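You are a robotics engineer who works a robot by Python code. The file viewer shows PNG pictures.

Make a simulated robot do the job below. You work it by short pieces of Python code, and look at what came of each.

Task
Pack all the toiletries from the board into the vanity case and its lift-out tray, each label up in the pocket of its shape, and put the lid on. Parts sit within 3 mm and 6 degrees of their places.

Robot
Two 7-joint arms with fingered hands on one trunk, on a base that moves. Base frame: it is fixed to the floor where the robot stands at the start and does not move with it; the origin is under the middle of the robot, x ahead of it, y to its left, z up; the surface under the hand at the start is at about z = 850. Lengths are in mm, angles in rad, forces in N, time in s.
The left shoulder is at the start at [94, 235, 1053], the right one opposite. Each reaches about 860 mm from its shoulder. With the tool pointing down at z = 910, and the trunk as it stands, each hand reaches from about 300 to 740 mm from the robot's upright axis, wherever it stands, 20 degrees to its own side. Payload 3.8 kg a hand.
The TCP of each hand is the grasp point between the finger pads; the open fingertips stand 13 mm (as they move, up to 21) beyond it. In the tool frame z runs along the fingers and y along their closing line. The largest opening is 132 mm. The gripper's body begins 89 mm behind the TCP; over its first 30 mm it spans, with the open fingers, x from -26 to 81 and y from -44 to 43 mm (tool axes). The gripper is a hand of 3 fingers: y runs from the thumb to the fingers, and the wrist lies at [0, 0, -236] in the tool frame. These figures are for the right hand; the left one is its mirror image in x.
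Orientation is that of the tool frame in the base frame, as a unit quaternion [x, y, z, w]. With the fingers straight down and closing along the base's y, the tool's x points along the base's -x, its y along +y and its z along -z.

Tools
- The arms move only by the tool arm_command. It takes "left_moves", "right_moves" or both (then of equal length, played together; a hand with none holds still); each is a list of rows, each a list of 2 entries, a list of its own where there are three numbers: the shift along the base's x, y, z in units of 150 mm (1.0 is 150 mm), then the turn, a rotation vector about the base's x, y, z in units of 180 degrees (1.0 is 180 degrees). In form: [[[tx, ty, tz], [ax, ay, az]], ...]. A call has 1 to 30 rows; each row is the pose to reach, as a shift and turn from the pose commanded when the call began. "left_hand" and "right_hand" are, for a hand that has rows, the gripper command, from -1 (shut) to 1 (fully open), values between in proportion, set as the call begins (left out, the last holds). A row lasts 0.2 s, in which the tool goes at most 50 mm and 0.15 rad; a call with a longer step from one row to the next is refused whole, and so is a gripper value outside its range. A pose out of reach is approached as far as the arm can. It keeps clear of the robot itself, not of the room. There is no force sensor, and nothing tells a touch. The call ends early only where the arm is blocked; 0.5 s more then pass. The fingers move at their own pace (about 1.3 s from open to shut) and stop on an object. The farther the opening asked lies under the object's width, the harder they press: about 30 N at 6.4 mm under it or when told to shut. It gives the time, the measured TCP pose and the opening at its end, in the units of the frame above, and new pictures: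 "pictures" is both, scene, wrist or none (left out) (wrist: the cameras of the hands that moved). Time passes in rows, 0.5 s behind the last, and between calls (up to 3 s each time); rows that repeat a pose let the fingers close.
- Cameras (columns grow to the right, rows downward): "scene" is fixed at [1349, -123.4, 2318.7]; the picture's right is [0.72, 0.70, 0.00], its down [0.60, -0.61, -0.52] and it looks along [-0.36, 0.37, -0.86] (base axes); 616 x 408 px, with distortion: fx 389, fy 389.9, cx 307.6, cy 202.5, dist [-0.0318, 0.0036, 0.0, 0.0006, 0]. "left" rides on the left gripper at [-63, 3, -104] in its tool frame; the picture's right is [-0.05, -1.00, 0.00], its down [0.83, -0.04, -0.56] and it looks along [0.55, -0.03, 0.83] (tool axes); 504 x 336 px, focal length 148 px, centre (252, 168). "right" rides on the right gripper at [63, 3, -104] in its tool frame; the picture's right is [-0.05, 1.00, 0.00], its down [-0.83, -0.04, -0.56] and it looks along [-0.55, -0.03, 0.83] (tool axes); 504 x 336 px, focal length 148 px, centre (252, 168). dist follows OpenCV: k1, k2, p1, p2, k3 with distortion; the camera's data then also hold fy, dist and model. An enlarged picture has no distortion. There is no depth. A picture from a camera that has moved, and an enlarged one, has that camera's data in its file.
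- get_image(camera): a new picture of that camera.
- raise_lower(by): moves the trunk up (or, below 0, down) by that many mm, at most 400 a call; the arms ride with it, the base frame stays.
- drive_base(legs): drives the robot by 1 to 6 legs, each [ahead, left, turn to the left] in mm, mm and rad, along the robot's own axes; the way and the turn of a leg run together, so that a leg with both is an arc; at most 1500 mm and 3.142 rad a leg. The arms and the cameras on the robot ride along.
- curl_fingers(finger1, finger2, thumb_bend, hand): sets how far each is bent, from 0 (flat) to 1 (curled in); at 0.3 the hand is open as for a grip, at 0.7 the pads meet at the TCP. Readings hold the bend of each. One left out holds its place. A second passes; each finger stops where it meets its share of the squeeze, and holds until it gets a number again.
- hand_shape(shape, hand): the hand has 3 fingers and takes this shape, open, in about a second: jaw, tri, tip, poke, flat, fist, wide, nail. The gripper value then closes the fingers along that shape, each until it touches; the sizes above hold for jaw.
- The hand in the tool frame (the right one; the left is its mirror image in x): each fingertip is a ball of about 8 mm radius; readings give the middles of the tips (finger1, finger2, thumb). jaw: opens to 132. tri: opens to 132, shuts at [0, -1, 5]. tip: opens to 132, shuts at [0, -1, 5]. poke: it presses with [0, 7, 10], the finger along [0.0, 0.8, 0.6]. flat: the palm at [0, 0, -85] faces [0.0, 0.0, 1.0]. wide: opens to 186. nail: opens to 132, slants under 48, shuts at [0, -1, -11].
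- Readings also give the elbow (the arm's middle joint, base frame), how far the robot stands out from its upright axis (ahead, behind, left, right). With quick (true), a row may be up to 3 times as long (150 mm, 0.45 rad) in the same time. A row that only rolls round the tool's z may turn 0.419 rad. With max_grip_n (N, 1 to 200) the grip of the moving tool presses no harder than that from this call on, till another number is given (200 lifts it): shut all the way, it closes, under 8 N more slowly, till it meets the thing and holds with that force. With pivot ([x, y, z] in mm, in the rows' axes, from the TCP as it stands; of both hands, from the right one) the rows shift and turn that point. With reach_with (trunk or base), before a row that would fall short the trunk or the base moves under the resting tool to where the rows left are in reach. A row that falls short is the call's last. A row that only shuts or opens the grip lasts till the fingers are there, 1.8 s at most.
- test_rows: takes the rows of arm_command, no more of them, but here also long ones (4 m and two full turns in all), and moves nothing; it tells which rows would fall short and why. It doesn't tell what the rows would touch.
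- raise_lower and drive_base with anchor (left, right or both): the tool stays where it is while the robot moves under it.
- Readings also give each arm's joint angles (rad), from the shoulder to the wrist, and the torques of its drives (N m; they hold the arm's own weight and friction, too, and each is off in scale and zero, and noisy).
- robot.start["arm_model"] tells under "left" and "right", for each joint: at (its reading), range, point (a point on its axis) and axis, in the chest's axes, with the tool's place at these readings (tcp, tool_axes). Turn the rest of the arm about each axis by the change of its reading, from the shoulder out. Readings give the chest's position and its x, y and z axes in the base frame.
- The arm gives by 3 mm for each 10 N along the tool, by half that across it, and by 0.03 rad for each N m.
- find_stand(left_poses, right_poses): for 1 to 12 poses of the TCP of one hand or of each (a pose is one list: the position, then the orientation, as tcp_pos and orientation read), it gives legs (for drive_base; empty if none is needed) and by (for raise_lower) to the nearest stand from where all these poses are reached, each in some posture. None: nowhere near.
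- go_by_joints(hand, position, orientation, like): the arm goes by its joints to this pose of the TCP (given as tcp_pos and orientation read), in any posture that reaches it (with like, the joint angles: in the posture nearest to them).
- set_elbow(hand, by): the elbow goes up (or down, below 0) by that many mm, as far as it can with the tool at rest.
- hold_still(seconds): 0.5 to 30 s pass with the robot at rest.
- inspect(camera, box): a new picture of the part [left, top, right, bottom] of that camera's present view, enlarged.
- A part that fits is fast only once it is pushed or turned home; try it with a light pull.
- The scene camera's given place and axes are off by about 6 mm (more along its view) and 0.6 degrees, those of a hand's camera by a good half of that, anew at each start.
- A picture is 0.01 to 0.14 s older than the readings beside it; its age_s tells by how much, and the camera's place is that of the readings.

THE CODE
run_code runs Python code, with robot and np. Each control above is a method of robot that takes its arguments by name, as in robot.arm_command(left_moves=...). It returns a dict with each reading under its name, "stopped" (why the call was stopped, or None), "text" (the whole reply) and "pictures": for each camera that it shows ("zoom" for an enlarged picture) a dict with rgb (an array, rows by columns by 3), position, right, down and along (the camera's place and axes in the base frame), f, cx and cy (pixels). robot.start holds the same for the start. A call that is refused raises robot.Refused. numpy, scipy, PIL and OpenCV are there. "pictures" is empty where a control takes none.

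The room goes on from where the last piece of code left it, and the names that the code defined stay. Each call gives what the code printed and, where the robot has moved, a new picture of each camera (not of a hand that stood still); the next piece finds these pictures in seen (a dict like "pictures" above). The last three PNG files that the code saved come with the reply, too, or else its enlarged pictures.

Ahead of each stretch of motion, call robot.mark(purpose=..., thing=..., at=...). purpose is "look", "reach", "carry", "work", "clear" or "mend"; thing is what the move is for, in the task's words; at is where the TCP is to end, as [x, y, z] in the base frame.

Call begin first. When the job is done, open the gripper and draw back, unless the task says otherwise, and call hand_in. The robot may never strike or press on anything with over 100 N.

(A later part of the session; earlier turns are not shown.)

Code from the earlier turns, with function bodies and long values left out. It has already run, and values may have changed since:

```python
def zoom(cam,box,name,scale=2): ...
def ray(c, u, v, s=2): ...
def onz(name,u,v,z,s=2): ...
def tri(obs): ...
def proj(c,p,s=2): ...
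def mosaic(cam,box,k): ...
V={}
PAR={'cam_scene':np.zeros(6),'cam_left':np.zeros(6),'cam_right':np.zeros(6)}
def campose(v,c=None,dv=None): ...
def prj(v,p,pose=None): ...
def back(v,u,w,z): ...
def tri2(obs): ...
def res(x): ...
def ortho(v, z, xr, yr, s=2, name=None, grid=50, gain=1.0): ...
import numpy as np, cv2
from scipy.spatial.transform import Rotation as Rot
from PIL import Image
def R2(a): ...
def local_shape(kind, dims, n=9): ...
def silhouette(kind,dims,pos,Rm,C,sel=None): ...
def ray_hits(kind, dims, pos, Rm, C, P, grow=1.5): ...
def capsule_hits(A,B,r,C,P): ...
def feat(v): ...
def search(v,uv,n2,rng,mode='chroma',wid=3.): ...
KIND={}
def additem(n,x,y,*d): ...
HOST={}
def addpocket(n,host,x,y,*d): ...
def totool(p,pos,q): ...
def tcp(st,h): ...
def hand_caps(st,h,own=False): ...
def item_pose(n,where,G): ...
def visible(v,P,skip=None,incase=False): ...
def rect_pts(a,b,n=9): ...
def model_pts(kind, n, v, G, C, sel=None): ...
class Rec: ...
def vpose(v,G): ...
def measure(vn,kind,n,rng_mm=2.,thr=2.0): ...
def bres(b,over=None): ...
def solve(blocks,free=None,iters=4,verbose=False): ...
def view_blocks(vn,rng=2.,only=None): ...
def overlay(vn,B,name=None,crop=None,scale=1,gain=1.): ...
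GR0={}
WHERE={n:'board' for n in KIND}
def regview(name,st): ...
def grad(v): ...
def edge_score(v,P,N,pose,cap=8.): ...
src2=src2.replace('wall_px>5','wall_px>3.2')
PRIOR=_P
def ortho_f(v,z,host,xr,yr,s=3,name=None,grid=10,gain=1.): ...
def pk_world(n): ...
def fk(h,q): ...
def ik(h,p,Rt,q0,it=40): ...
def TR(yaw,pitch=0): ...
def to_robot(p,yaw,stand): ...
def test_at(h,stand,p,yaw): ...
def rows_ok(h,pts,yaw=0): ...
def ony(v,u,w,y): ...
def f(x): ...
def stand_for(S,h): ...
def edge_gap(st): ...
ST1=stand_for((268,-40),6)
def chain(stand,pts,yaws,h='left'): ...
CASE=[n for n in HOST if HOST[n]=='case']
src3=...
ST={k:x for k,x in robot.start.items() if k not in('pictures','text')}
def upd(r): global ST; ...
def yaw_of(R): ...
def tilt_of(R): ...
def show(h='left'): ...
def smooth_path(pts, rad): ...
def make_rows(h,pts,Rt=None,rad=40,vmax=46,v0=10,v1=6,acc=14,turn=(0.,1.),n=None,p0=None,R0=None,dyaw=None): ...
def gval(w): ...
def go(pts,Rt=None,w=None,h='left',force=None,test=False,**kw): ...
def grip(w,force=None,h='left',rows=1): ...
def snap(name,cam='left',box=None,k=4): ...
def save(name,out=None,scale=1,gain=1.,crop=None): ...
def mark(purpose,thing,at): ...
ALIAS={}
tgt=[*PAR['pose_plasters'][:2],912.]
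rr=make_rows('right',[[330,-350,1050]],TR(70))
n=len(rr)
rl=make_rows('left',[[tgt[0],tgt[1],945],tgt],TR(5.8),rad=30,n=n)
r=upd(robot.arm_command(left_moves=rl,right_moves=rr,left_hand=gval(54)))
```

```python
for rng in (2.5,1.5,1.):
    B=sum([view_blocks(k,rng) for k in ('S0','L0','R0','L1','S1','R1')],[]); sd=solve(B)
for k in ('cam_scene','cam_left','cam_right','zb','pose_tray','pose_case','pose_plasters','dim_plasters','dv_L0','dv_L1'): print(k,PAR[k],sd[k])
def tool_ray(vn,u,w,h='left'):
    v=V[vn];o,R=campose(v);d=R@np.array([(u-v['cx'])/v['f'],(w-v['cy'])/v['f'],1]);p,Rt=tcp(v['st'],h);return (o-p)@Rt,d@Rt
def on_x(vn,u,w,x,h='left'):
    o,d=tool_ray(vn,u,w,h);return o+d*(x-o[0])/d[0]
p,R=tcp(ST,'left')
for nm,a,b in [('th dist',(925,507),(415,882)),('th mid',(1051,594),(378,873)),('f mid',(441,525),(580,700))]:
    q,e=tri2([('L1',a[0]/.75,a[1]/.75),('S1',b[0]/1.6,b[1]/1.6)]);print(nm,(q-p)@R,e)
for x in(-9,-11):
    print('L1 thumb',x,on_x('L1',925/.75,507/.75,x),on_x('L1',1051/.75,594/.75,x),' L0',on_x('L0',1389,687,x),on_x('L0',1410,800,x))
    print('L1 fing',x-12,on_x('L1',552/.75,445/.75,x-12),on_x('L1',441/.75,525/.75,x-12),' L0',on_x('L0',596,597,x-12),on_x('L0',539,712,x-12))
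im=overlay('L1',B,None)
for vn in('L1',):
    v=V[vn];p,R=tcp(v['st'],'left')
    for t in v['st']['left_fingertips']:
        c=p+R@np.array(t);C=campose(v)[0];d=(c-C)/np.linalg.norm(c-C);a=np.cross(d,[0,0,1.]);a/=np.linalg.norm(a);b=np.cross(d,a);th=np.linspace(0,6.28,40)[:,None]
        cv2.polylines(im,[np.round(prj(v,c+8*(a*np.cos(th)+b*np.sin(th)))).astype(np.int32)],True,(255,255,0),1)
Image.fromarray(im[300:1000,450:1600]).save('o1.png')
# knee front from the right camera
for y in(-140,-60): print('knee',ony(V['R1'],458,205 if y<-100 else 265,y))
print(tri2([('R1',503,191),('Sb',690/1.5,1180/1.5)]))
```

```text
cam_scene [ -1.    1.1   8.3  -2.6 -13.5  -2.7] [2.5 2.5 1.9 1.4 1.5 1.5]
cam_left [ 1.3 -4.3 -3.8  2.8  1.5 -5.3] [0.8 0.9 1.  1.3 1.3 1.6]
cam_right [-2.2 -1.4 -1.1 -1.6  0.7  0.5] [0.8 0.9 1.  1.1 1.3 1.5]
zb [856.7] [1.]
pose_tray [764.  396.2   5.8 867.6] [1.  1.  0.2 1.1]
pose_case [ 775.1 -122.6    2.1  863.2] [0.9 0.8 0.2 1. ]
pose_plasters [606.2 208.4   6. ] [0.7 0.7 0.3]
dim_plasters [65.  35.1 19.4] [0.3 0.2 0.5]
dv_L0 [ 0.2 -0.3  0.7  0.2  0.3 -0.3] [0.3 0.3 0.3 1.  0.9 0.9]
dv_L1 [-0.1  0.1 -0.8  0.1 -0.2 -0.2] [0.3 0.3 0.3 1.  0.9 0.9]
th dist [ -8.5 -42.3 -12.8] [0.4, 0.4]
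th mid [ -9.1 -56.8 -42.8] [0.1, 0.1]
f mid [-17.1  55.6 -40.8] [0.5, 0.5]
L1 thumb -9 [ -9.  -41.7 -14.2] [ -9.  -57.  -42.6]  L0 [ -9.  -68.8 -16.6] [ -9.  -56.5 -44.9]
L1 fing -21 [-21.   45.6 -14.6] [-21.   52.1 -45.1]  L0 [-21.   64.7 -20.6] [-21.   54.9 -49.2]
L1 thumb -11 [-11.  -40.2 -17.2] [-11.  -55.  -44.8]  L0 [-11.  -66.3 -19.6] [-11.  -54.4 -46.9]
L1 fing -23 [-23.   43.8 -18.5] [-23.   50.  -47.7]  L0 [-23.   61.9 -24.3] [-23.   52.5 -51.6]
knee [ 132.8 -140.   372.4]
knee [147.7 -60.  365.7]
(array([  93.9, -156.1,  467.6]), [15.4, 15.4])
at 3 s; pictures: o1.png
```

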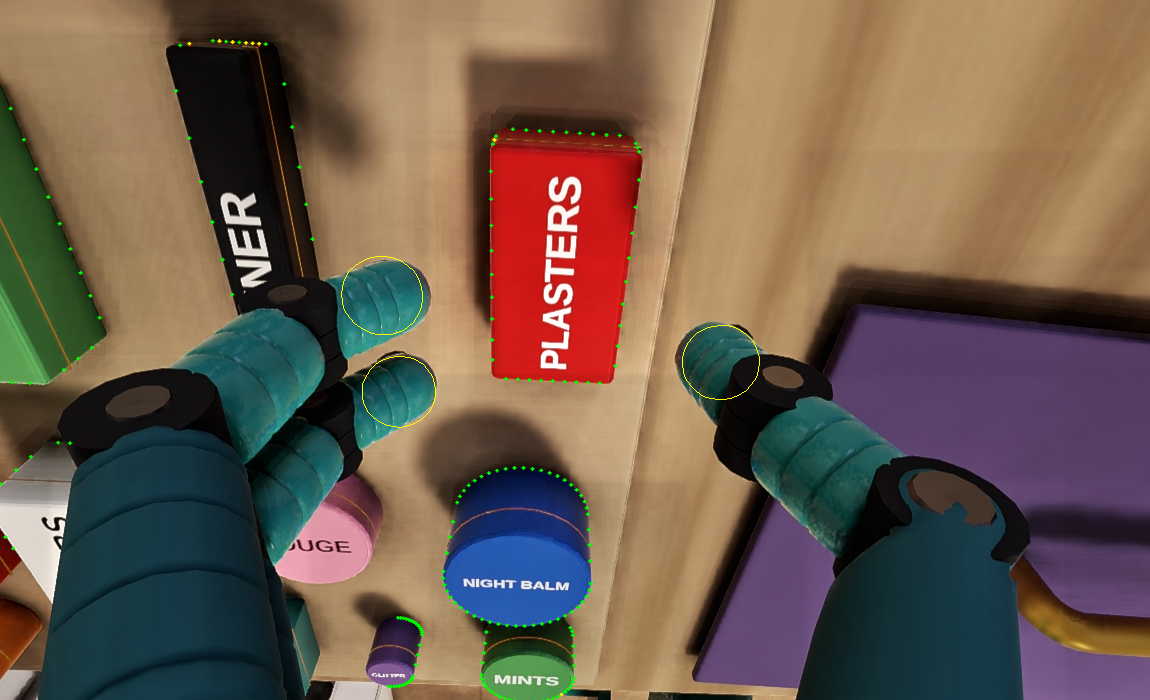

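```python
PRIOR['cam_left']=(np.zeros(6),[3,3,3,5,5,5]);PRIOR['cam_right']=(np.zeros(6),[3,3,3,5,5,5])
def regview(name,st):
    v=V[name];v['name']=name;v['st']={k:x for k,x in st.items() if k not in('pictures','text')};v['where']=dict(WHERE)
    PAR['dv_'+name]=np.zeros(6)
    PRIOR['dv_'+name]=(np.zeros(6),[.01]*6 if v['cam']=='scene' else [.6,.6,.6,2.5,2.5,2.5])
for k in('L0','L1','R0','R1'): PRIOR['dv_'+k]=(np.zeros(6),[.6,.6,.6,2.5,2.5,2.5])
def tipdraw(vn,im,h='left'):
    v=V[vn];p,R=tcp(v['st'],h)
    for t in v['st'][h+'_fingertips']:
        c=p+R@np.array(t);pose=campose(v,dv=np.zeros(6));C=pose[0];d=(c-C)/np.linalg.norm(c-C);a=np.cross(d,[0,0,1.]);a/=np.linalg.norm(a);b=np.cross(d,a);th=np.linspace(0,6.28,40)[:,None]
        cv2.polylines(im,[np.round(8*prj(v,c+8*(a*np.cos(th)+b*np.sin(th)),pose)).astype(np.int32)],True,(255,255,0),1,cv2.LINE_AA,3)
    return im
for rng in (1.5,1.):
    B=sum([view_blocks(k,rng) for k in ('S0','L0','R0','L1','S1','R1')],[]); sd=solve(B)
for k in ('cam_scene','cam_left','cam_right','zb','pose_tray','pose_case','pose_plasters','dim_plasters','dv_L0','dv_L1'): print(k,PAR[k],sd[k])
a=tipdraw('L0',V['L0']['rgb'].copy());b=tipdraw('R0',V['R0']['rgb'].copy(),'right')
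Image.fromarray(cv2.resize(np.hstack([a[520:760,560:780],a[560:800,1250:1470],b[400:640,60:280],b[350:590,760:980]]),None,fx=1.7,fy=1.7,interpolation=cv2.INTER_CUBIC)).save('o1.png')
a=tipdraw('S0',tipdraw('S0',V['S0']['rgb'].copy()),'right');b=tipdraw('S1',V['S1']['rgb'].copy())
Image.fromarray(cv2.resize(np.hstack([a[430:530,630:730],a[300:400,800:900],a[460:560,150:250],a[330:430,360:460],b[500:600,210:310]]),None,fx=3,fy=3,interpolation=cv2.INTER_CUBIC)).save('o2.png')
overlay('R1',B,'o3',crop=(0,440,620,880),scale=2)
```

```text
cam_scene [ -0.9   1.1   8.1  -2.5 -13.5  -2.8] [2.6 2.5 2.1 1.4 1.6 1.8]
cam_left [ 1.3 -4.3 -4.   2.4  1.4 -5.1] [0.9 1.  1.1 1.9 2.  2.2]
cam_right [-2.2 -1.1 -1.  -1.4  0.7  0.5] [1.  1.1 1.2 1.9 2.  2.2]
zb [856.9] [1.2]
pose_tray [764.  396.2   5.8 867.9] [1.1 1.1 0.2 1.3]
pose_case [ 775.2 -122.6    2.1  863.4] [1.  1.  0.2 1.2]
pose_plasters [606.3 208.3   6. ] [0.8 0.8 0.3]
dim_plasters [65.  35.  19.4] [0.3 0.2 0.5]
dv_L0 [ 0.2 -0.3  0.7  0.2  0.5 -0.7] [0.4 0.5 0.4 1.8 1.7 1.7]
dv_L1 [-0.1  0.1 -0.8  0.4 -0.1 -0.5] [0.4 0.5 0.4 1.8 1.7 1.7]
at 3 s; pictures: o1.png, o2.png, o3.png
```

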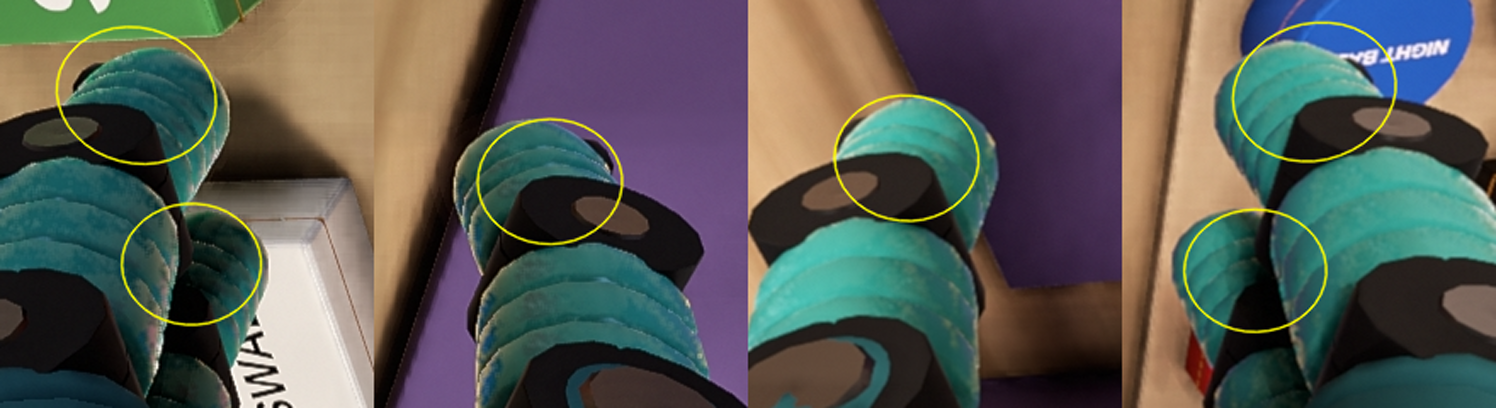

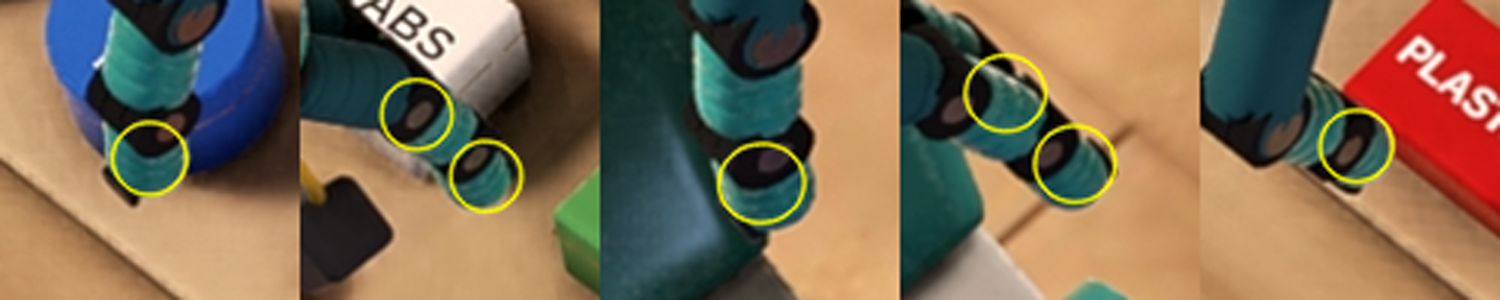

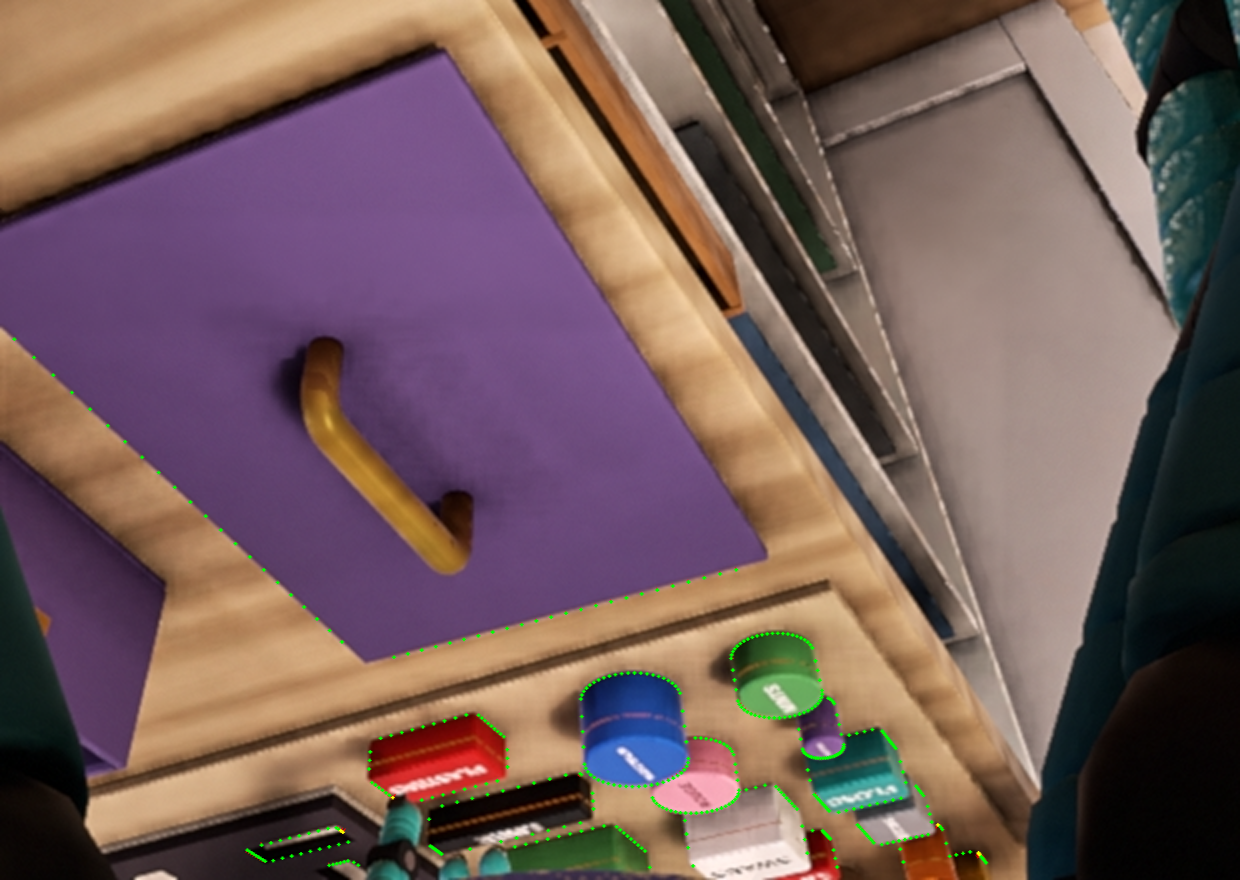

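```python
def est_tcp(vn,h='left'):
    v=V[vn];o1,R1=campose(v);o0,R0=campose(v,dv=np.zeros(6));p,R=tcp(v['st'],h);D=R1@R0.T
    return o1+D@(p-o0),D@R
for vn in('L0','L1'):
    p,R=est_tcp(vn);print(vn,p,yaw_of(R),tilt_of(R)*10)
CMD={'left':[np.array([604.9,209.2,912.]),TR(5.8)]}
def go(pts,Rt=None,w=None,h='left',force=None,test=False,**kw):
    p0,R0=CMD[h]
    rows=make_rows(h,pts,Rt,p0=p0,R0=R0,**kw);a={h+'_moves':rows}
    if test: print(len(rows),robot.test_rows(**a)['text'].split('\n')[0]);return
    if w is not None: a[h+'_hand']=gval(w)
    if force is not None: a['max_grip_n']=force
    r=upd(robot.arm_command(**a));CMD[h]=[np.array(pts[-1],float),R0 if Rt is None else Rt]
    show(h);print('  rows',len(rows),'read-cmd',tcp(ST,h)[0]-CMD[h][0]);return r
t=np.array([606.3,208.3,876.1])+R2(5.8)@[0,3,0]
mark('reach','plasters',t)
go([t],TR(5.8))
r=grip(0,force=12)
```

```text
L0 [566.1 241.2 961.4] 0.05004086174936383 [-1.1 -1.3]
L1 [604.5 209.2 913.8] 5.981573123542314 [0.1 3.2]
left t 4.1 tcp [604.6 210.1 876.9] yaw 5.96 tilt [-0.02  0.34] w 53.2 tips [[-11.2, 35.7, 5.6], [12.3, 34.4, 4.9], [-0.6, -35.6, 3.1]] bend [0.54, 0.54, 0.54] q [ 1.91  1.04 -1.14  1.38 -1.54  1.7  -0.7 ] elbow [372.9, 393.8, 1076.0]
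  rows 3 read-cmd [-1.4 -1.2  0.8]
left t 5.7 tcp [604.6 210.1 877.3] yaw 5.96 tilt [-0.02  0.34] w 30.6 tips [[-11.8, 25.4, 5.4], [11.2, 25.2, 5.4], [-0.5, -22.6, 3.5]] bend [0.6, 0.6, 0.61] q [ 1.92  1.04 -1.14  1.38 -1.54  1.7  -0.7 ] elbow [376.5, 397.1, 1074.1]
at 6 s; pictures: scene, left
```

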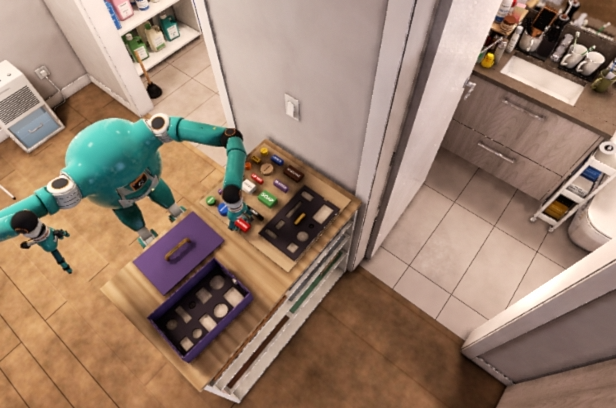

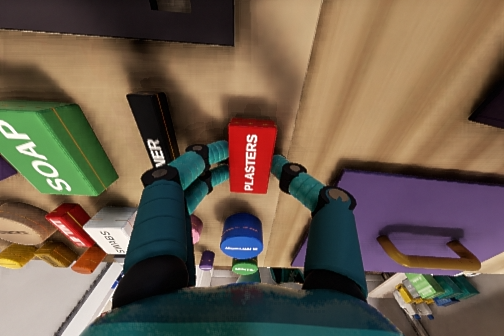

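```python
def attach(n,h='left'):
    G=lambda k:PAR[k]
    pos,Rm=item_pose(n,WHERE[n],G);p,R=tcp(ST,h)
    Rl=R.T@Rm
    # nominal attitude in the tool: level, turned by a multiple of 90 degrees (round things: as it is)
    a=np.degrees(np.arctan2(Rl[1,0],Rl[0,0]));a=90*round(a/90)
    GR0[n]=R2(a)@np.diag([1.,-1,-1])
    g=np.concatenate([(pos-p)@R,[0,0,0]])
    tips=np.array(ST[h+'_fingertips'])
    if KIND[n]=='box': g[1]=(tips[:2,1].mean()+tips[2,1])/2
    PAR['grip_'+n]=g;PRIOR['grip_'+n]=(g.copy(),[2,3,1.,2,2,3 if KIND[n]=='box' else .01]);WHERE[n]=h
    print('attach',n,g)
def fit_view(vn,rngs=(3,2,1.2),free=None,only=None):
    fr=free or (lambda k:k=='dv_'+vn or k.startswith('grip_'))
    for rng in rngs:
        B=view_blocks(vn,rng,only);sd=solve(B,fr)
    return B,sd
attach('plasters');snap('L2')
B,sd=fit_view('L2')
print(PAR['dv_L2'],PAR['grip_plasters'],sd['grip_plasters']);p,R=est_tcp('L2');print(p,yaw_of(R),tilt_of(R))
im=overlay('L2',B);tipdraw('L2',im);Image.fromarray(im[300:1000,450:1600]).save('o1.png')
```

```text
attach plasters [-1.6  1.3 20.4  0.   0.   0. ]
[ 0.3  1.2 -1.9 -1.8  4.6 -1.9] [-3.9  0.9 19.1 -0.8 -0.2 -0.2] [0.3 0.4 0.5 1.1 0.9 0.4]
[604.7 209.2 879.7] 6.195210840495573 [-0.2  0.4]
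at 6 s; pictures: o1.png
```

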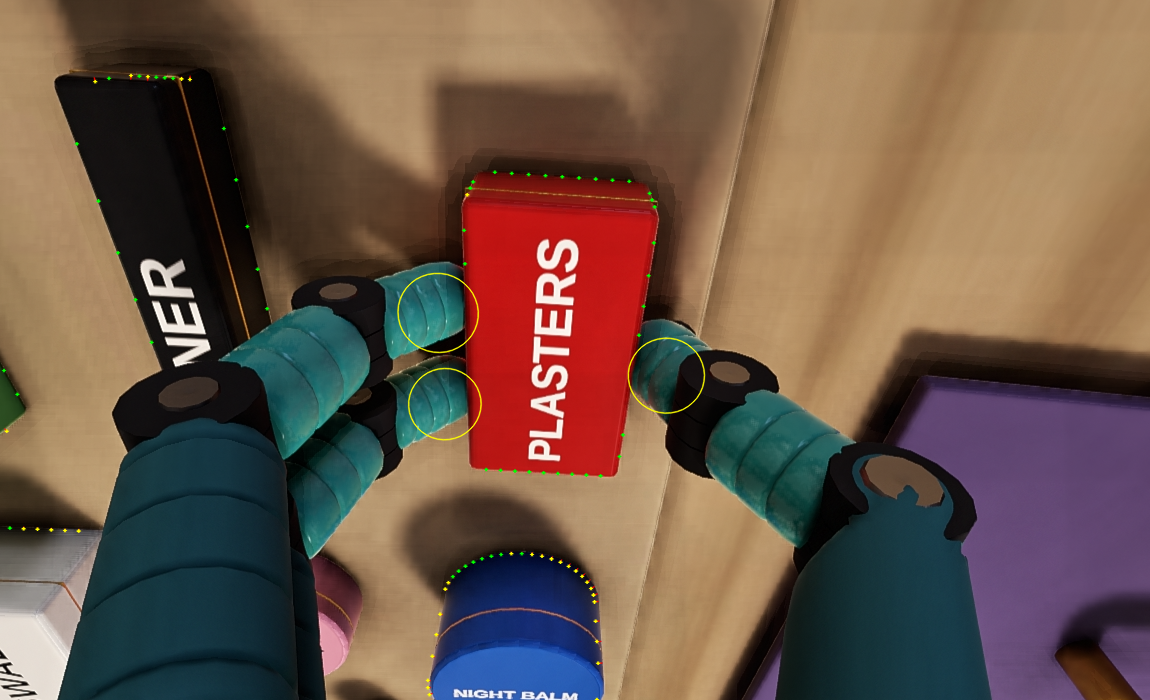

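```python
np.set_printoptions(precision=2)
for vn in('L0','L1','L2'):
    v=V[vn];p,R=tcp(v['st'],'left');print(vn,(v['position']-p)@R,np.degrees(Rot.from_matrix(R.T@v['_R']).as_rotvec()),v['position'])
r=robot.get_image(camera='left');print(r['text'][:1500]);print(r.keys())
z=r['pictures']['left'];print({a:b for a,b in z.items() if a!='rgb'})
```

```text
L0 [ -60.71    3.69 -103.69] [-26.2   27.32 -90.01] [ 626.7  245.3 1065.9]
L1 [ -61.08    3.55 -102.57] [-25.94  27.3  -89.92] [ 665.1  218.9 1015.3]
L2 [ -63.87    5.06 -100.58] [-25.96  27.27 -89.95] [668.2 221.8 977.5]
taken
dict_keys(['stopped', 'text', 'taken', 'pictures'])
{'position': array([668.2, 221.8, 977.5]), 'right': array([ 0.15, -0.99, -0.  ]), 'down': array([-0.82, -0.13,  0.56]), 'along': array([-0.55, -0.09, -0.83]), 'f': 148.2, 'cx': 252.0, 'cy': 168.0, 'age_s': 0.094}
at 6 s; pictures: none, as the robot has not moved
```

```python
print(seen['left']['position'],ST['chest position'])
r=upd(robot.hold_still(seconds=0.5));show();print(ST['chest position'],ST['robot x, y, heading'])
z=robot.get_image(camera='left')['pictures']['left'];print(z['position'])
p,R=tcp(ST,'left');print((z['position']-p)@R)
```

```text
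[668.2 221.8 977.5] [46.2, 0.1, 1051.1]
left t 6.2 tcp [604.6 210.1 877.2] yaw 5.96 tilt [-0.02  0.34] w 30.1 tips [[-11.8, 24.1, 4.5], [11.2, 25.2, 5.4], [-0.5, -22.6, 3.5]] bend [0.6, 0.6, 0.61] q [ 1.92  1.04 -1.14  1.38 -1.54  1.7  -0.7 ] elbow [376.5, 397.1, 1074.1]
[46.1, 0.1, 1051.1] [2.2, 2.1, -0.005]
[668.2 221.8 977.4]
[ -63.87    5.06 -100.58]
at 6 s; pictures: scene
```

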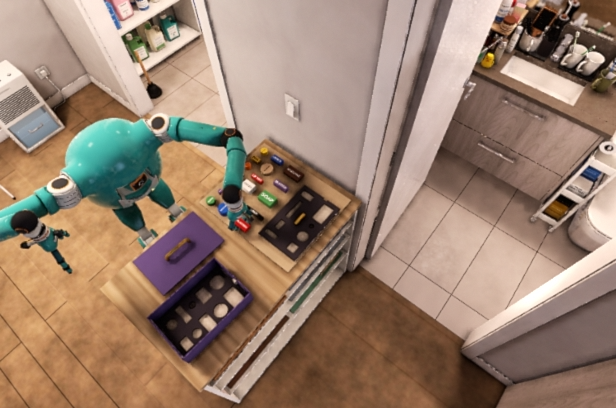

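```python
XN={'left':(np.array([-62.5,3.3,-103.7]),Rot.from_rotvec(np.radians([-26.05,27.3,-89.96])).as_matrix())}
_p,_R=tcp(robot.start,'right');XN['right']=(np.array([62.7,3.,-104.2]),_R.T@V['R0']['_R'])
def hand_pose(v,dv=None):
    if dv is None: dv=PAR['dv_'+v['name']]
    p,R=v['T0'];return p+dv[:3],Rot.from_rotvec(dv[3:]*1e-3).as_matrix()@R
def campose(v,c=None,dv=None):
    if c is None: c=PAR['cam_'+v['cam']]
    if '_R' not in v:
        R=np.stack([v['right'],v['down'],v['along']],1).astype(float); U,_,Vt=np.linalg.svd(R); v['_R']=U@Vt
    if v['cam']=='scene': o,R=v['position'],v['_R']
    else:
        p,Rt=hand_pose(v,dv);x,Rx=XN[v['cam']];o,R=p+Rt@x,Rt@Rx
    return o+R@c[:3], R@Rot.from_rotvec(c[3:]*1e-3).as_matrix()
def setT0(v):
    if v['cam']=='scene': return
    R=np.stack([v['right'],v['down'],v['along']],1).astype(float); U,_,Vt=np.linalg.svd(R); v['_R']=U@Vt
    p,R=tcp(v['st'],v['cam']);x,Rx=XN[v['cam']]
    Rm=Rot.from_matrix([R,v['_R']@Rx.T]).mean().as_matrix()
    v['T0']=((p+v['position']-Rm@x)/2,Rm)
def regview(name,st):
    v=V[name];v['name']=name;v['st']={k:x for k,x in st.items() if k not in('pictures','text')};v['where']=dict(WHERE)
    v['cmd']=[x.copy() for x in CMD['left']]
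    setT0(v);PAR['dv_'+name]=np.zeros(6)
    PRIOR['dv_'+name]=(np.zeros(6),[.01]*6 if v['cam']=='scene' else [.9,.9,.9,3,3,3])
for k,v in V.items():
    if v['cam']!='scene': setT0(v);PAR['dv_'+k]=np.zeros(6);PRIOR['dv_'+k]=(np.zeros(6),[.9,.9,.9,3,3,3])
def vt(v,h,G=None):
    if v['cam']==h: return hand_pose(v,None if G is None else G('dv_'+v['name']))
    return tcp(v['st'],h)
s2=src2.replace("p,R=tcp(v['st'],w); g=G('grip_'+n)","p,R=vt(v,w,G); g=G('grip_'+n)").replace("p,R=tcp(v['st'],w); g=PAR['grip_'+n]","p,R=vt(v,w); g=PAR['grip_'+n]")
s2=s2.replace("def hand_caps(st,h,own=False):\n    p,R=tcp(st,h);","def hand_caps(v,h,own=False):\n    st=v['st'];p,R=vt(v,h);").replace("hand_caps(v['st'],h,","hand_caps(v,h,")
s2=s2.replace("k=(t*.52+b*.48)+[0,sg*5,0]\n        caps+= [(t,k,12.),(k,b,16.)]","k=np.array([t[0],sg*56.,-43.])\n        caps+= [(t,k,11.5),(k,b,15.5)]")
s2=s2.replace("PRIOR={}\n","");src2=s2;open('geo2.py','w').write(src2);exec(src2)
def est_tcp(vn,h='left'): return hand_pose(V[vn])
def tipdraw(vn,im,h='left'):
    v=V[vn];p,R=vt(v,h)
    for t in v['st'][h+'_fingertips']:
        c=p+R@np.array(t);pose=campose(v);C=pose[0];d=(c-C)/np.linalg.norm(c-C);a=np.cross(d,[0,0,1.]);a/=np.linalg.norm(a);b=np.cross(d,a);th=np.linspace(0,6.28,40)[:,None]
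        cv2.polylines(im,[np.round(8*prj(v,c+8*(a*np.cos(th)+b*np.sin(th)),pose)).astype(np.int32)],True,(255,255,0),1,cv2.LINE_AA,3)
    return im
PAR['cam_left'][:3]+=V['L0']['_R'].T@(TR(0)@np.array([1.7,.3,.5]))
VIEWS=['S0','L0','R0','L1','S1','R1','L2']
for vn in VIEWS:
    if V[vn]['cam']!='scene': fit_view(vn,(4,2))
for rng in (1.5,1.,1.):
    B=sum([view_blocks(k,rng) for k in VIEWS],[]); sd=solve(B)
for k in ('cam_scene','cam_left','cam_right','zb','pose_tray','pose_case','pose_plasters','dim_plasters','dv_L0','dv_L1','dv_L2','grip_plasters'): print(k,PAR[k],sd[k])
for vn,c in(('L0',[566.2,241.4,962.1]),('L1',[604.9,209.2,912]),('L2',CMD['left'][0])):
    p,R=est_tcp(vn);print(vn,p,p-c,yaw_of(R),tilt_of(R))
im=overlay('L2',B);tipdraw('L2',im);Image.fromarray(im[200:1000,0:1600]).save('o1.png')
```

```text
cam_scene [ -0.77   0.36   9.52  -3.2  -13.56  -2.12] [2.55 2.48 2.05 1.41 1.53 1.79]
cam_left [ 0.54 -4.32 -2.19  1.73  1.44 -4.31] [0.95 0.89 0.88 1.87 1.95 2.18]
cam_right [-1.44 -1.75 -0.35 -1.56 -0.12 -0.13] [1.16 1.11 1.16 2.1  2.18 2.36]
zb [855.85] [0.89]
pose_tray [763.96 396.42   5.79 866.93] [1.05 1.06 0.17 0.96]
pose_case [ 774.7  -122.21    2.1   862.58] [1.01 0.97 0.18 0.95]
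pose_plasters [606.1  208.76   5.95] [0.79 0.82 0.28]
dim_plasters [65.02 35.16 19.41] [0.29 0.18 0.43]
dv_L0 [-0.16 -0.24 -0.24  0.98  0.41  1.13] [0.52 0.52 0.51 1.67 1.83 1.7 ]
dv_L1 [ 0.81 -0.03  0.6   0.01 -1.27  0.32] [0.51 0.51 0.5  1.67 1.75 1.69]
dv_L2 [-0.29  0.26  0.15 -0.53  0.7   0.07] [0.51 0.52 0.52 1.77 1.9  1.75]
grip_plasters [-1.35  0.95 19.67 -0.66 -0.29 -0.48] [0.92 0.96 0.82 1.05 1.05 0.36]
L0 [565.1  241.39 961.88] [-1.1  -0.01 -0.22] 0.08651900306507114 [-0.01 -0.04]
L1 [604.23 208.99 913.12] [-0.67 -0.21  1.12] 5.963291771257445 [-0.05  0.23]
L2 [604.92 211.29 875.86] [-1.07  0.01 -0.24] 5.959015308521581 [-0.07  0.34]
at 6 s; pictures: o1.png
```

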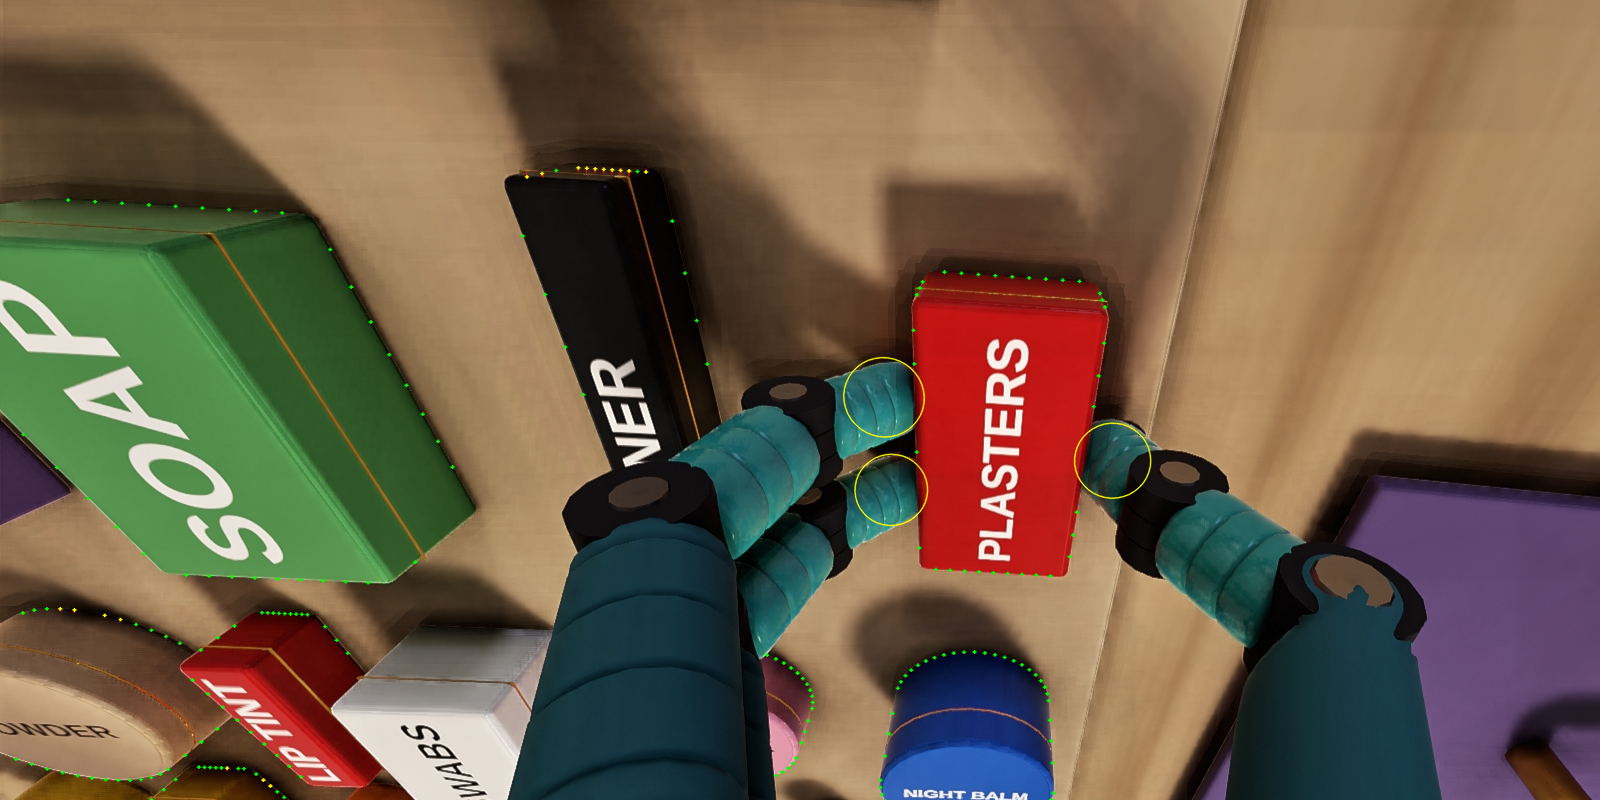

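```python
k=pk_world('plasters');pr,yr=to_robot([k[0],k[1],975],2.1,ST1);print(k,pr,yr)
mark('carry','plasters',[k[0],k[1],878])
c=CMD['left'][0]
go([c+[0,0,70],pr],TR(yr),rad=45,turn=(.25,1))
al=R2(-3)@[ST1[0],ST1[1],0]
r=upd(robot.drive_base(legs=[[float(al[0]),float(al[1]),float(np.radians(6))]]));print(r['text'])
```

```text
[ 821.56 -139.25  862.58] [634.15  78.43 975.  ] -3.9
left t 8.2 tcp [631.8  77.7 976.2] yaw -3.67 tilt [0.23 0.11] w 30.1 tips [[-11.8, 24.1, 4.5], [11.2, 25.2, 5.4], [-0.5, -22.6, 3.5]] bend [0.6, 0.6, 0.61] q [ 2.23  0.66 -1.21  0.92 -1.49  1.83 -0.86] elbow [409.8, 256.7, 1134.8]
  rows 8 read-cmd [-2.35 -0.73  1.2 ]
STOPPED stopped in leg 1: the robot was blocked (the scanner: something stands in the base's way); the commanded pose is now the measured one
t: 15.1
left_tcp_pos: [777.7, -92.6, 975.7]
left_orientation: [-0.013, 1.0, 0.001, -0.001]
left_grip_width: 30.1
left_shape: jaw
left_bend: [0.6, 0.6, 0.61]
left_fingertips: [[-11.8, 24.1, 4.5], [11.2, 25.2, 5.4], [-0.5, -22.6, 3.5]]
left_joint angles: [2.232, 0.663, -1.21, 0.927, -1.492, 1.831, -0.857]
left_joint torques: [18.46, 4.99, 4.37, -0.04, 0.0, 0.0, -0.01]
left_elbow: [539.4, 66.1, 1131.5]
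right_tcp_pos: [516.3, -547.4, 1052.9]
right_orientation: [-0.609, 0.793, 0.002, 0.001]
right_grip_width: 131.8
right_shape: jaw
right_bend: [0.3, 0.3, 0.3]
right_fingertips: [[12.6, 74.3, 5.0], [-12.4, 74.3, 5.0], [0.3, -75.2, 4.5]]
right_joint angles: [2.121, 1.955, -0.925, 2.136, 2.206, -1.962, -1.936]
right_joint torques: [4.6, 0.66, 3.39, -2.21, 0.07, -0.08, -0.05]
right_elbow: [340.9, -753.0, 1156.7]
trunk travel left (down, up): [-351.0, 130.0]
robot x, y, heading: [155.3, -229.9, 0.093]
stands out: [720.0, 280.0, 331.0, 612.0]
chest position: [202.3, -224.5, 1050.2]
chest axes: [[0.8711, 0.0799, -0.4846], [-0.0914, 0.9958, 0.0], [0.4825, 0.0443, 0.8748]]
stopped in leg 1: the robot was blocked (the scanner: something stands in the base's way); the commanded pose is now the measured one
at 15 s; pictures: scene, right, left
```

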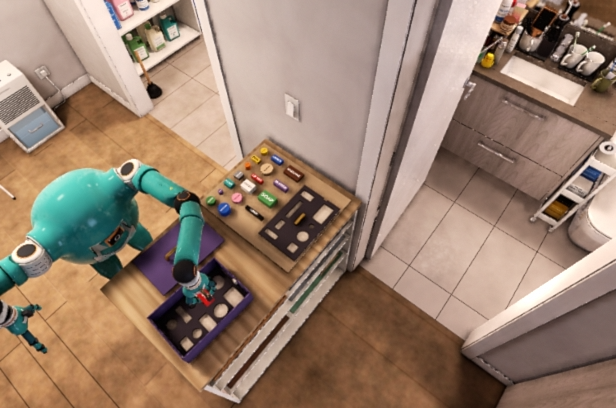

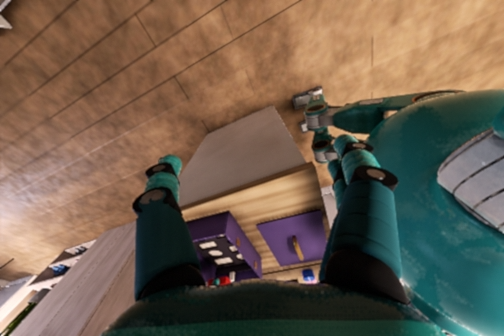

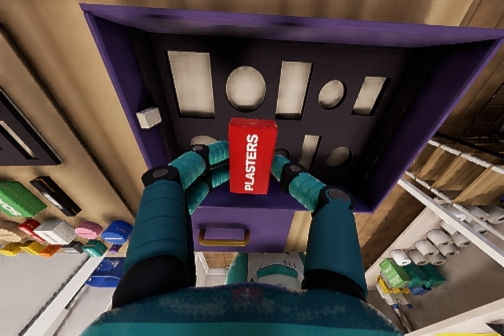

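```python
CMD['left']=list(tcp(ST,'left'))
snap('L3');snap('S3','scene',[110,135,365,385],6)
B,sd=fit_view('L3',(5,3,1.5));print(PAR['dv_L3'],PAR['grip_plasters'])
overlay('L3',B,'o1',scale=.8,gain=1.6);save('S3',scale=.8)
```

```text
[-1.    2.91 -0.34  0.22  0.91  0.22] [-1.52  0.64 19.34 -0.62 -0.06 -0.45]
at 15 s; pictures: o1.png, S3.png
```

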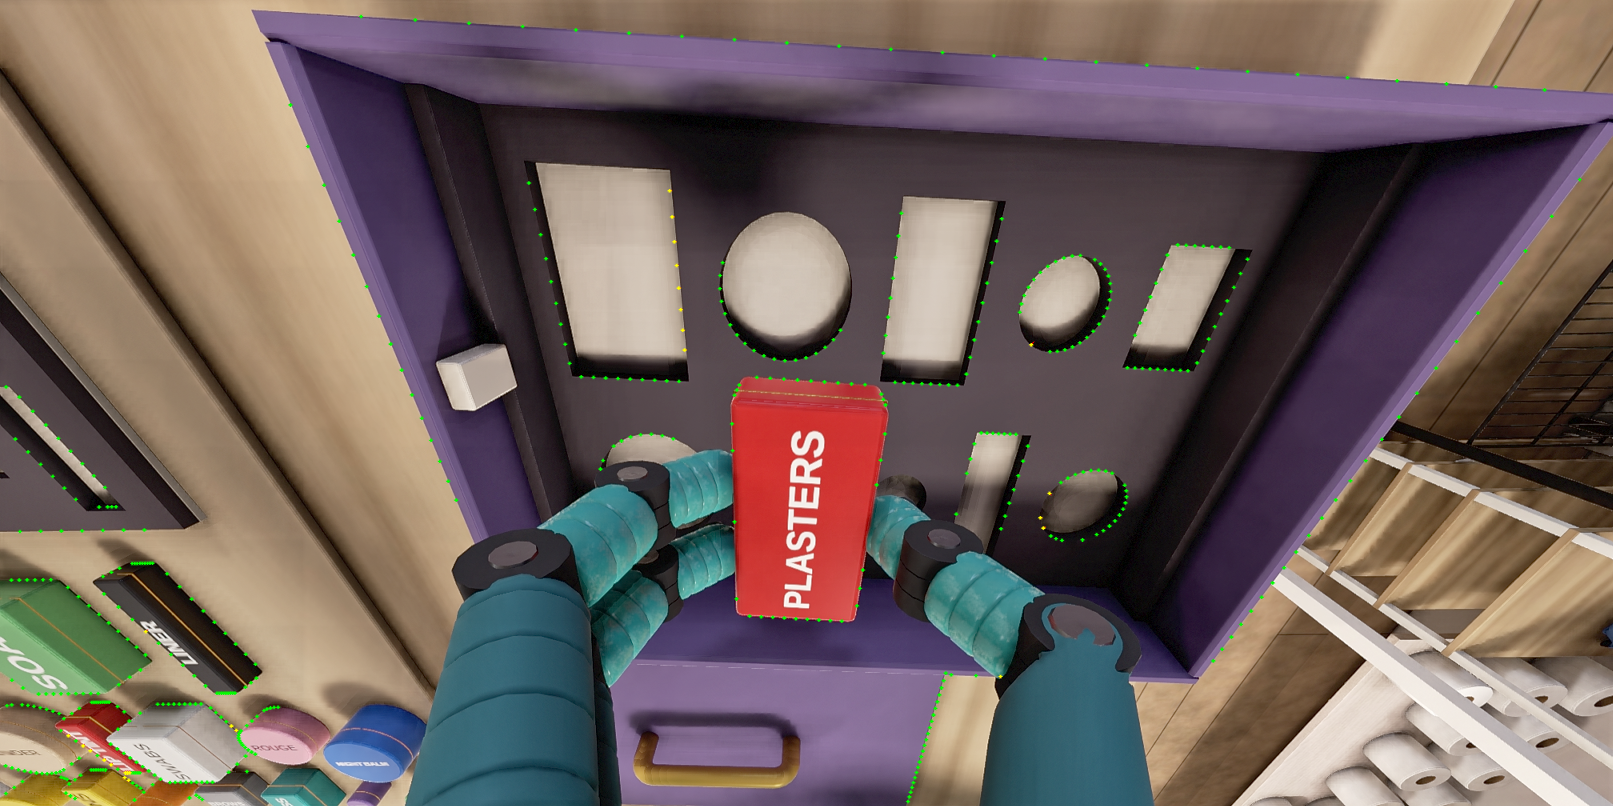

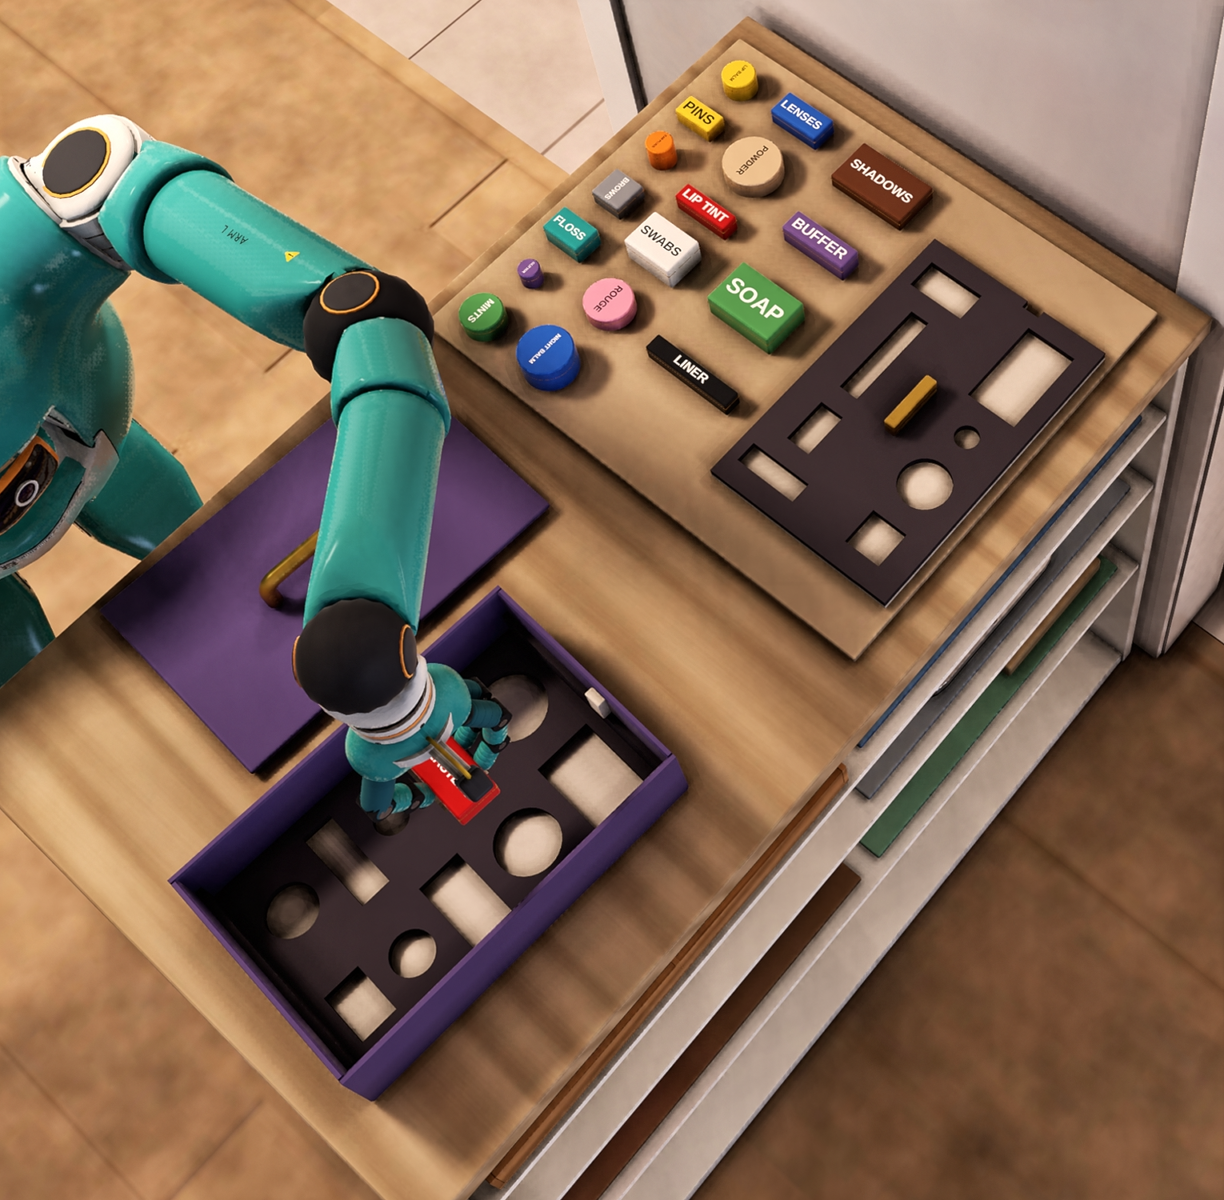

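```python
src2=src2.replace("(np.abs(q[:,0])<d[0]/2-6)&(np.abs(q[:,1])<d[1]/2-7)","(np.abs(q[:,0])<d[0]/2-5)&(np.abs(q[:,1])<d[1]/2-6)");exec(src2)
PRIOR['dv_L3']=(np.zeros(6),[1.5,1.5,.9,3,3,3])
VIEWS=['S0','L0','R0','L1','R1','L2','L3','S3']
def refit(views=None,rngs=(1.5,1.),free=None):
    for rng in rngs:
        B=sum([view_blocks(k,rng) for k in (views or VIEWS)],[]); sd=solve(B,free,iters=3)
    return B,sd
B,sd=refit(rngs=(1.5,1.,1.))
for k in ('cam_scene','cam_left','zb','pose_tray','dim_tray','pose_case','dim_case','pose_lid','dv_L3','grip_plasters'): print(k,PAR[k],sd[k])
for n in KIND: print(n,PAR['pose_'+n],PAR['dim_'+n],PAR['pk_'+n])
k=pk_world('plasters');mark('carry','plasters',[k[0],k[1],878])
r=upd(robot.drive_base(legs=[[1.,-55.,0.]]));show();print(ST['robot x, y, heading'],ST['chest position'])
```

```text
cam_scene [ -0.7    1.14   9.28  -2.76 -13.58  -1.91] [2.32 2.25 1.84 1.24 1.38 1.63]
cam_left [ 0.31 -4.44 -2.05  1.27  1.2  -4.6 ] [0.93 0.86 0.86 1.63 1.74 1.97]
zb [855.83] [0.87]
pose_tray [764.22 396.19   5.79 867.2 ] [1.03 1.03 0.15 0.88]
dim_tray [197.83 307.  ] [1.01 1.09]
pose_case [ 774.73 -122.36    2.09  862.51] [0.93 0.92 0.11 0.89]
dim_case [207.85 317.28 927.22] [0.31 0.34 0.88]
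pose_lid [507.28 -45.5    2.71 858.68] [0.85 0.84 0.14 0.9 ]
dv_L3 [-0.93  2.46 -0.22  0.35 -0.05  0.02] [0.7  0.66 0.49 1.56 1.69 1.51]
grip_plasters [-1.42  1.06 19.61 -0.73 -0.23 -0.46] [0.89 0.93 0.8  0.83 0.94 0.29]
shadows [571.87 546.55   5.73] [84.64 49.05 17.05] [53.88 87.48 51.56 87.45]
buffer [580.73 458.98   5.85] [72.95 23.46 23.43] [-46.12 -62.05  74.37  26.06]
soap [589.75 371.22   5.82] [73.01 49.12 27.33] [ 45.98 111.2   74.7   51.75]
liner [598.01 286.42   5.82] [96.23 17.39 18.34] [-55.22  29.09  19.94  99.19]
plasters [606.16 208.76   5.96] [65.02 35.16 19.41] [ 46.25 -18.73  67.11  37.9 ]
lenses [462.13 546.35   5.9 ] [56.31 28.4  19.19] [-55.16 116.    58.6   30.76]
powder [469.39 475.57   5.81] [57.18 21.81] [-46.71 105.59  59.41]
liptint [475.91 410.67   5.58] [60.95 18.4  20.24] [ -54.07 -120.36   61.5    20.98]
swabs [481.67 353.22   5.83] [55.62 41.66 29.55] [-46.65  36.74  57.76  43.72]
rouge [488.95 281.88   5.8 ] [46.32 18.55] [ 53.99 -47.56  48.44]
nightbalm [496.72 205.72   5.8 ] [51.12 31.45] [46.53 42.75 53.58]
lipbalm [383.01 536.03   5.8 ] [32.99 23.19] [ 46.5  -71.31  35.71]
pins [388.55 479.19   5.84] [43.14 22.39 18.06] [-55.21 -65.37  24.81  45.71]
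earplugs [394.53 425.59   5.8 ] [26.5  28.85] [-47.06 -17.14  28.23]
brows [400.54 366.24   5.84] [34.55 34.43 18.41] [  53.95 -112.38   36.82   36.86]
floss [406.61 305.54   5.77] [43.46 29.44 23.07] [  46.54 -120.97   45.87   32.03]
glitter [412.26 251.64   5.8 ] [20.44 21.44] [54.42 11.54 21.04]
mints [418.16 192.29   5.8 ] [40.12 21.34] [ -46.76 -113.88   42.6 ]
STOPPED stopped in leg 1: the robot was blocked (the scanner: something stands in the base's way); the commanded pose is now the measured one
left t 17.7 tcp [778.7 -95.7 975. ] yaw 1.49 tilt [0.11 0.12] w 31.2 tips [[-11.8, 24.1, 4.5], [12.9, 24.2, 5.7], [-0.2, -24.0, 4.1]] bend [0.61, 0.6, 0.61] q [ 2.23  0.66 -1.21  0.93 -1.49  1.83 -0.86] elbow [536.7, 59.4, 1138.2]
[155.7, -233.0, 0.088] [202.6, -228.4, 1050.7]
at 18 s; pictures: scene, right, left
```

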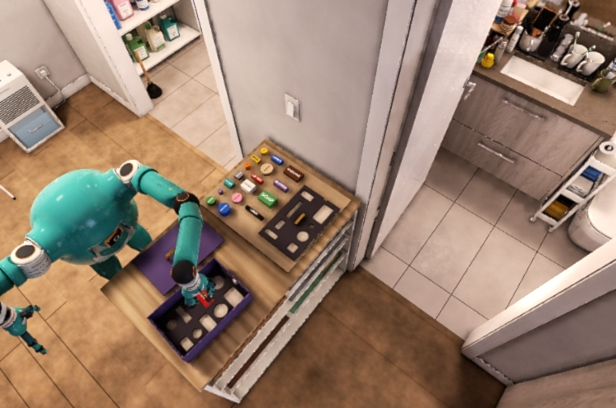

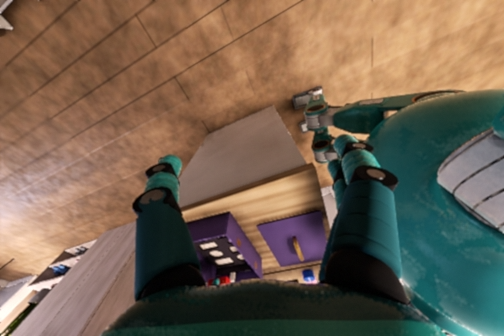

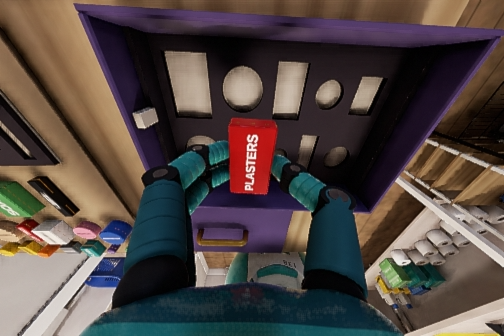

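```python
snap('L4',k=3);PRIOR['dv_L4']=(np.zeros(6),[1.5,1.5,.9,3,3,3]);B,sd=fit_view('L4',(5,3,1.5));p,R=est_tcp('L4');print(PAR['dv_L4'],p,yaw_of(R),tilt_of(R),PAR['grip_plasters'])
CMD['left']=[p,R]
def rows_ok(h,pts,yaw=0):
    cur,R=CMD[h];y0=yaw_of(R)
    r=robot.test_rows(**{h+'_moves':[[list((np.array(p)-cur)/150),[0,0,((yaw if np.isscalar(yaw) else yaw[i])-y0)/180]] for i,p in enumerate(pts)]})
    t=r['text'].split('\n')[0]
    return 'ok' if 'every row' in t else t[:230]
for n in CASE:
    k=pk_world(n);p=PAR['pose_'+n][:2]
    print(n,k,rows_ok('left',[[k[0],k[1],900],[k[0],k[1],872]],2.1),'|',rows_ok('left',[[650,150,960],[*p,920],[*p,875]],5.8))
```

```text
[-0.89  1.57 -0.43  0.99  0.81 -0.4 ] [777.48 -94.35 974.74] 1.5017580120648486 [0.17 0.09] [-1.45  0.89 19.53 -0.49  0.22 -0.39]
soap [816.62  -9.56 862.51] ok | ok
nightbalm [819.67 -77.94 862.51] ok | ok
plasters [ 821.63 -139.39  862.51] ok | ok
lipbalm [ 823.8  -191.93  862.51] left hand would fall short: row 1, 2 (row 1: the arm is stretched; short by 27.0 mm and 0.0 rad; no clear posture reaches the last pose from here; it does with the base 100.0 mm ahead and 0.0 to the left; it does with the tool tur | ok
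floss [ 825.66 -241.55  862.51] left hand would fall short: row 1, 2 (row 1: the arm is stretched; short by 64.0 mm and 0.0 rad; no clear posture reaches the last pose from here; it does with the base 100.0 mm ahead and 0.0 to the left; it does with the tool tur | ok
powder [724.2  -18.55 862.51] ok | ok
swabs [726.77 -87.35 862.51] ok | ok
earplugs [ 728.32 -141.21  862.51] ok | ok
buffer [ 730.91 -186.05  862.51] ok | ok
mints [ 732.16 -237.88  862.51] ok | ok
at 18 s; pictures: scene, 286_zoom.png, 287_zoom.png, 288_zoom.png
```

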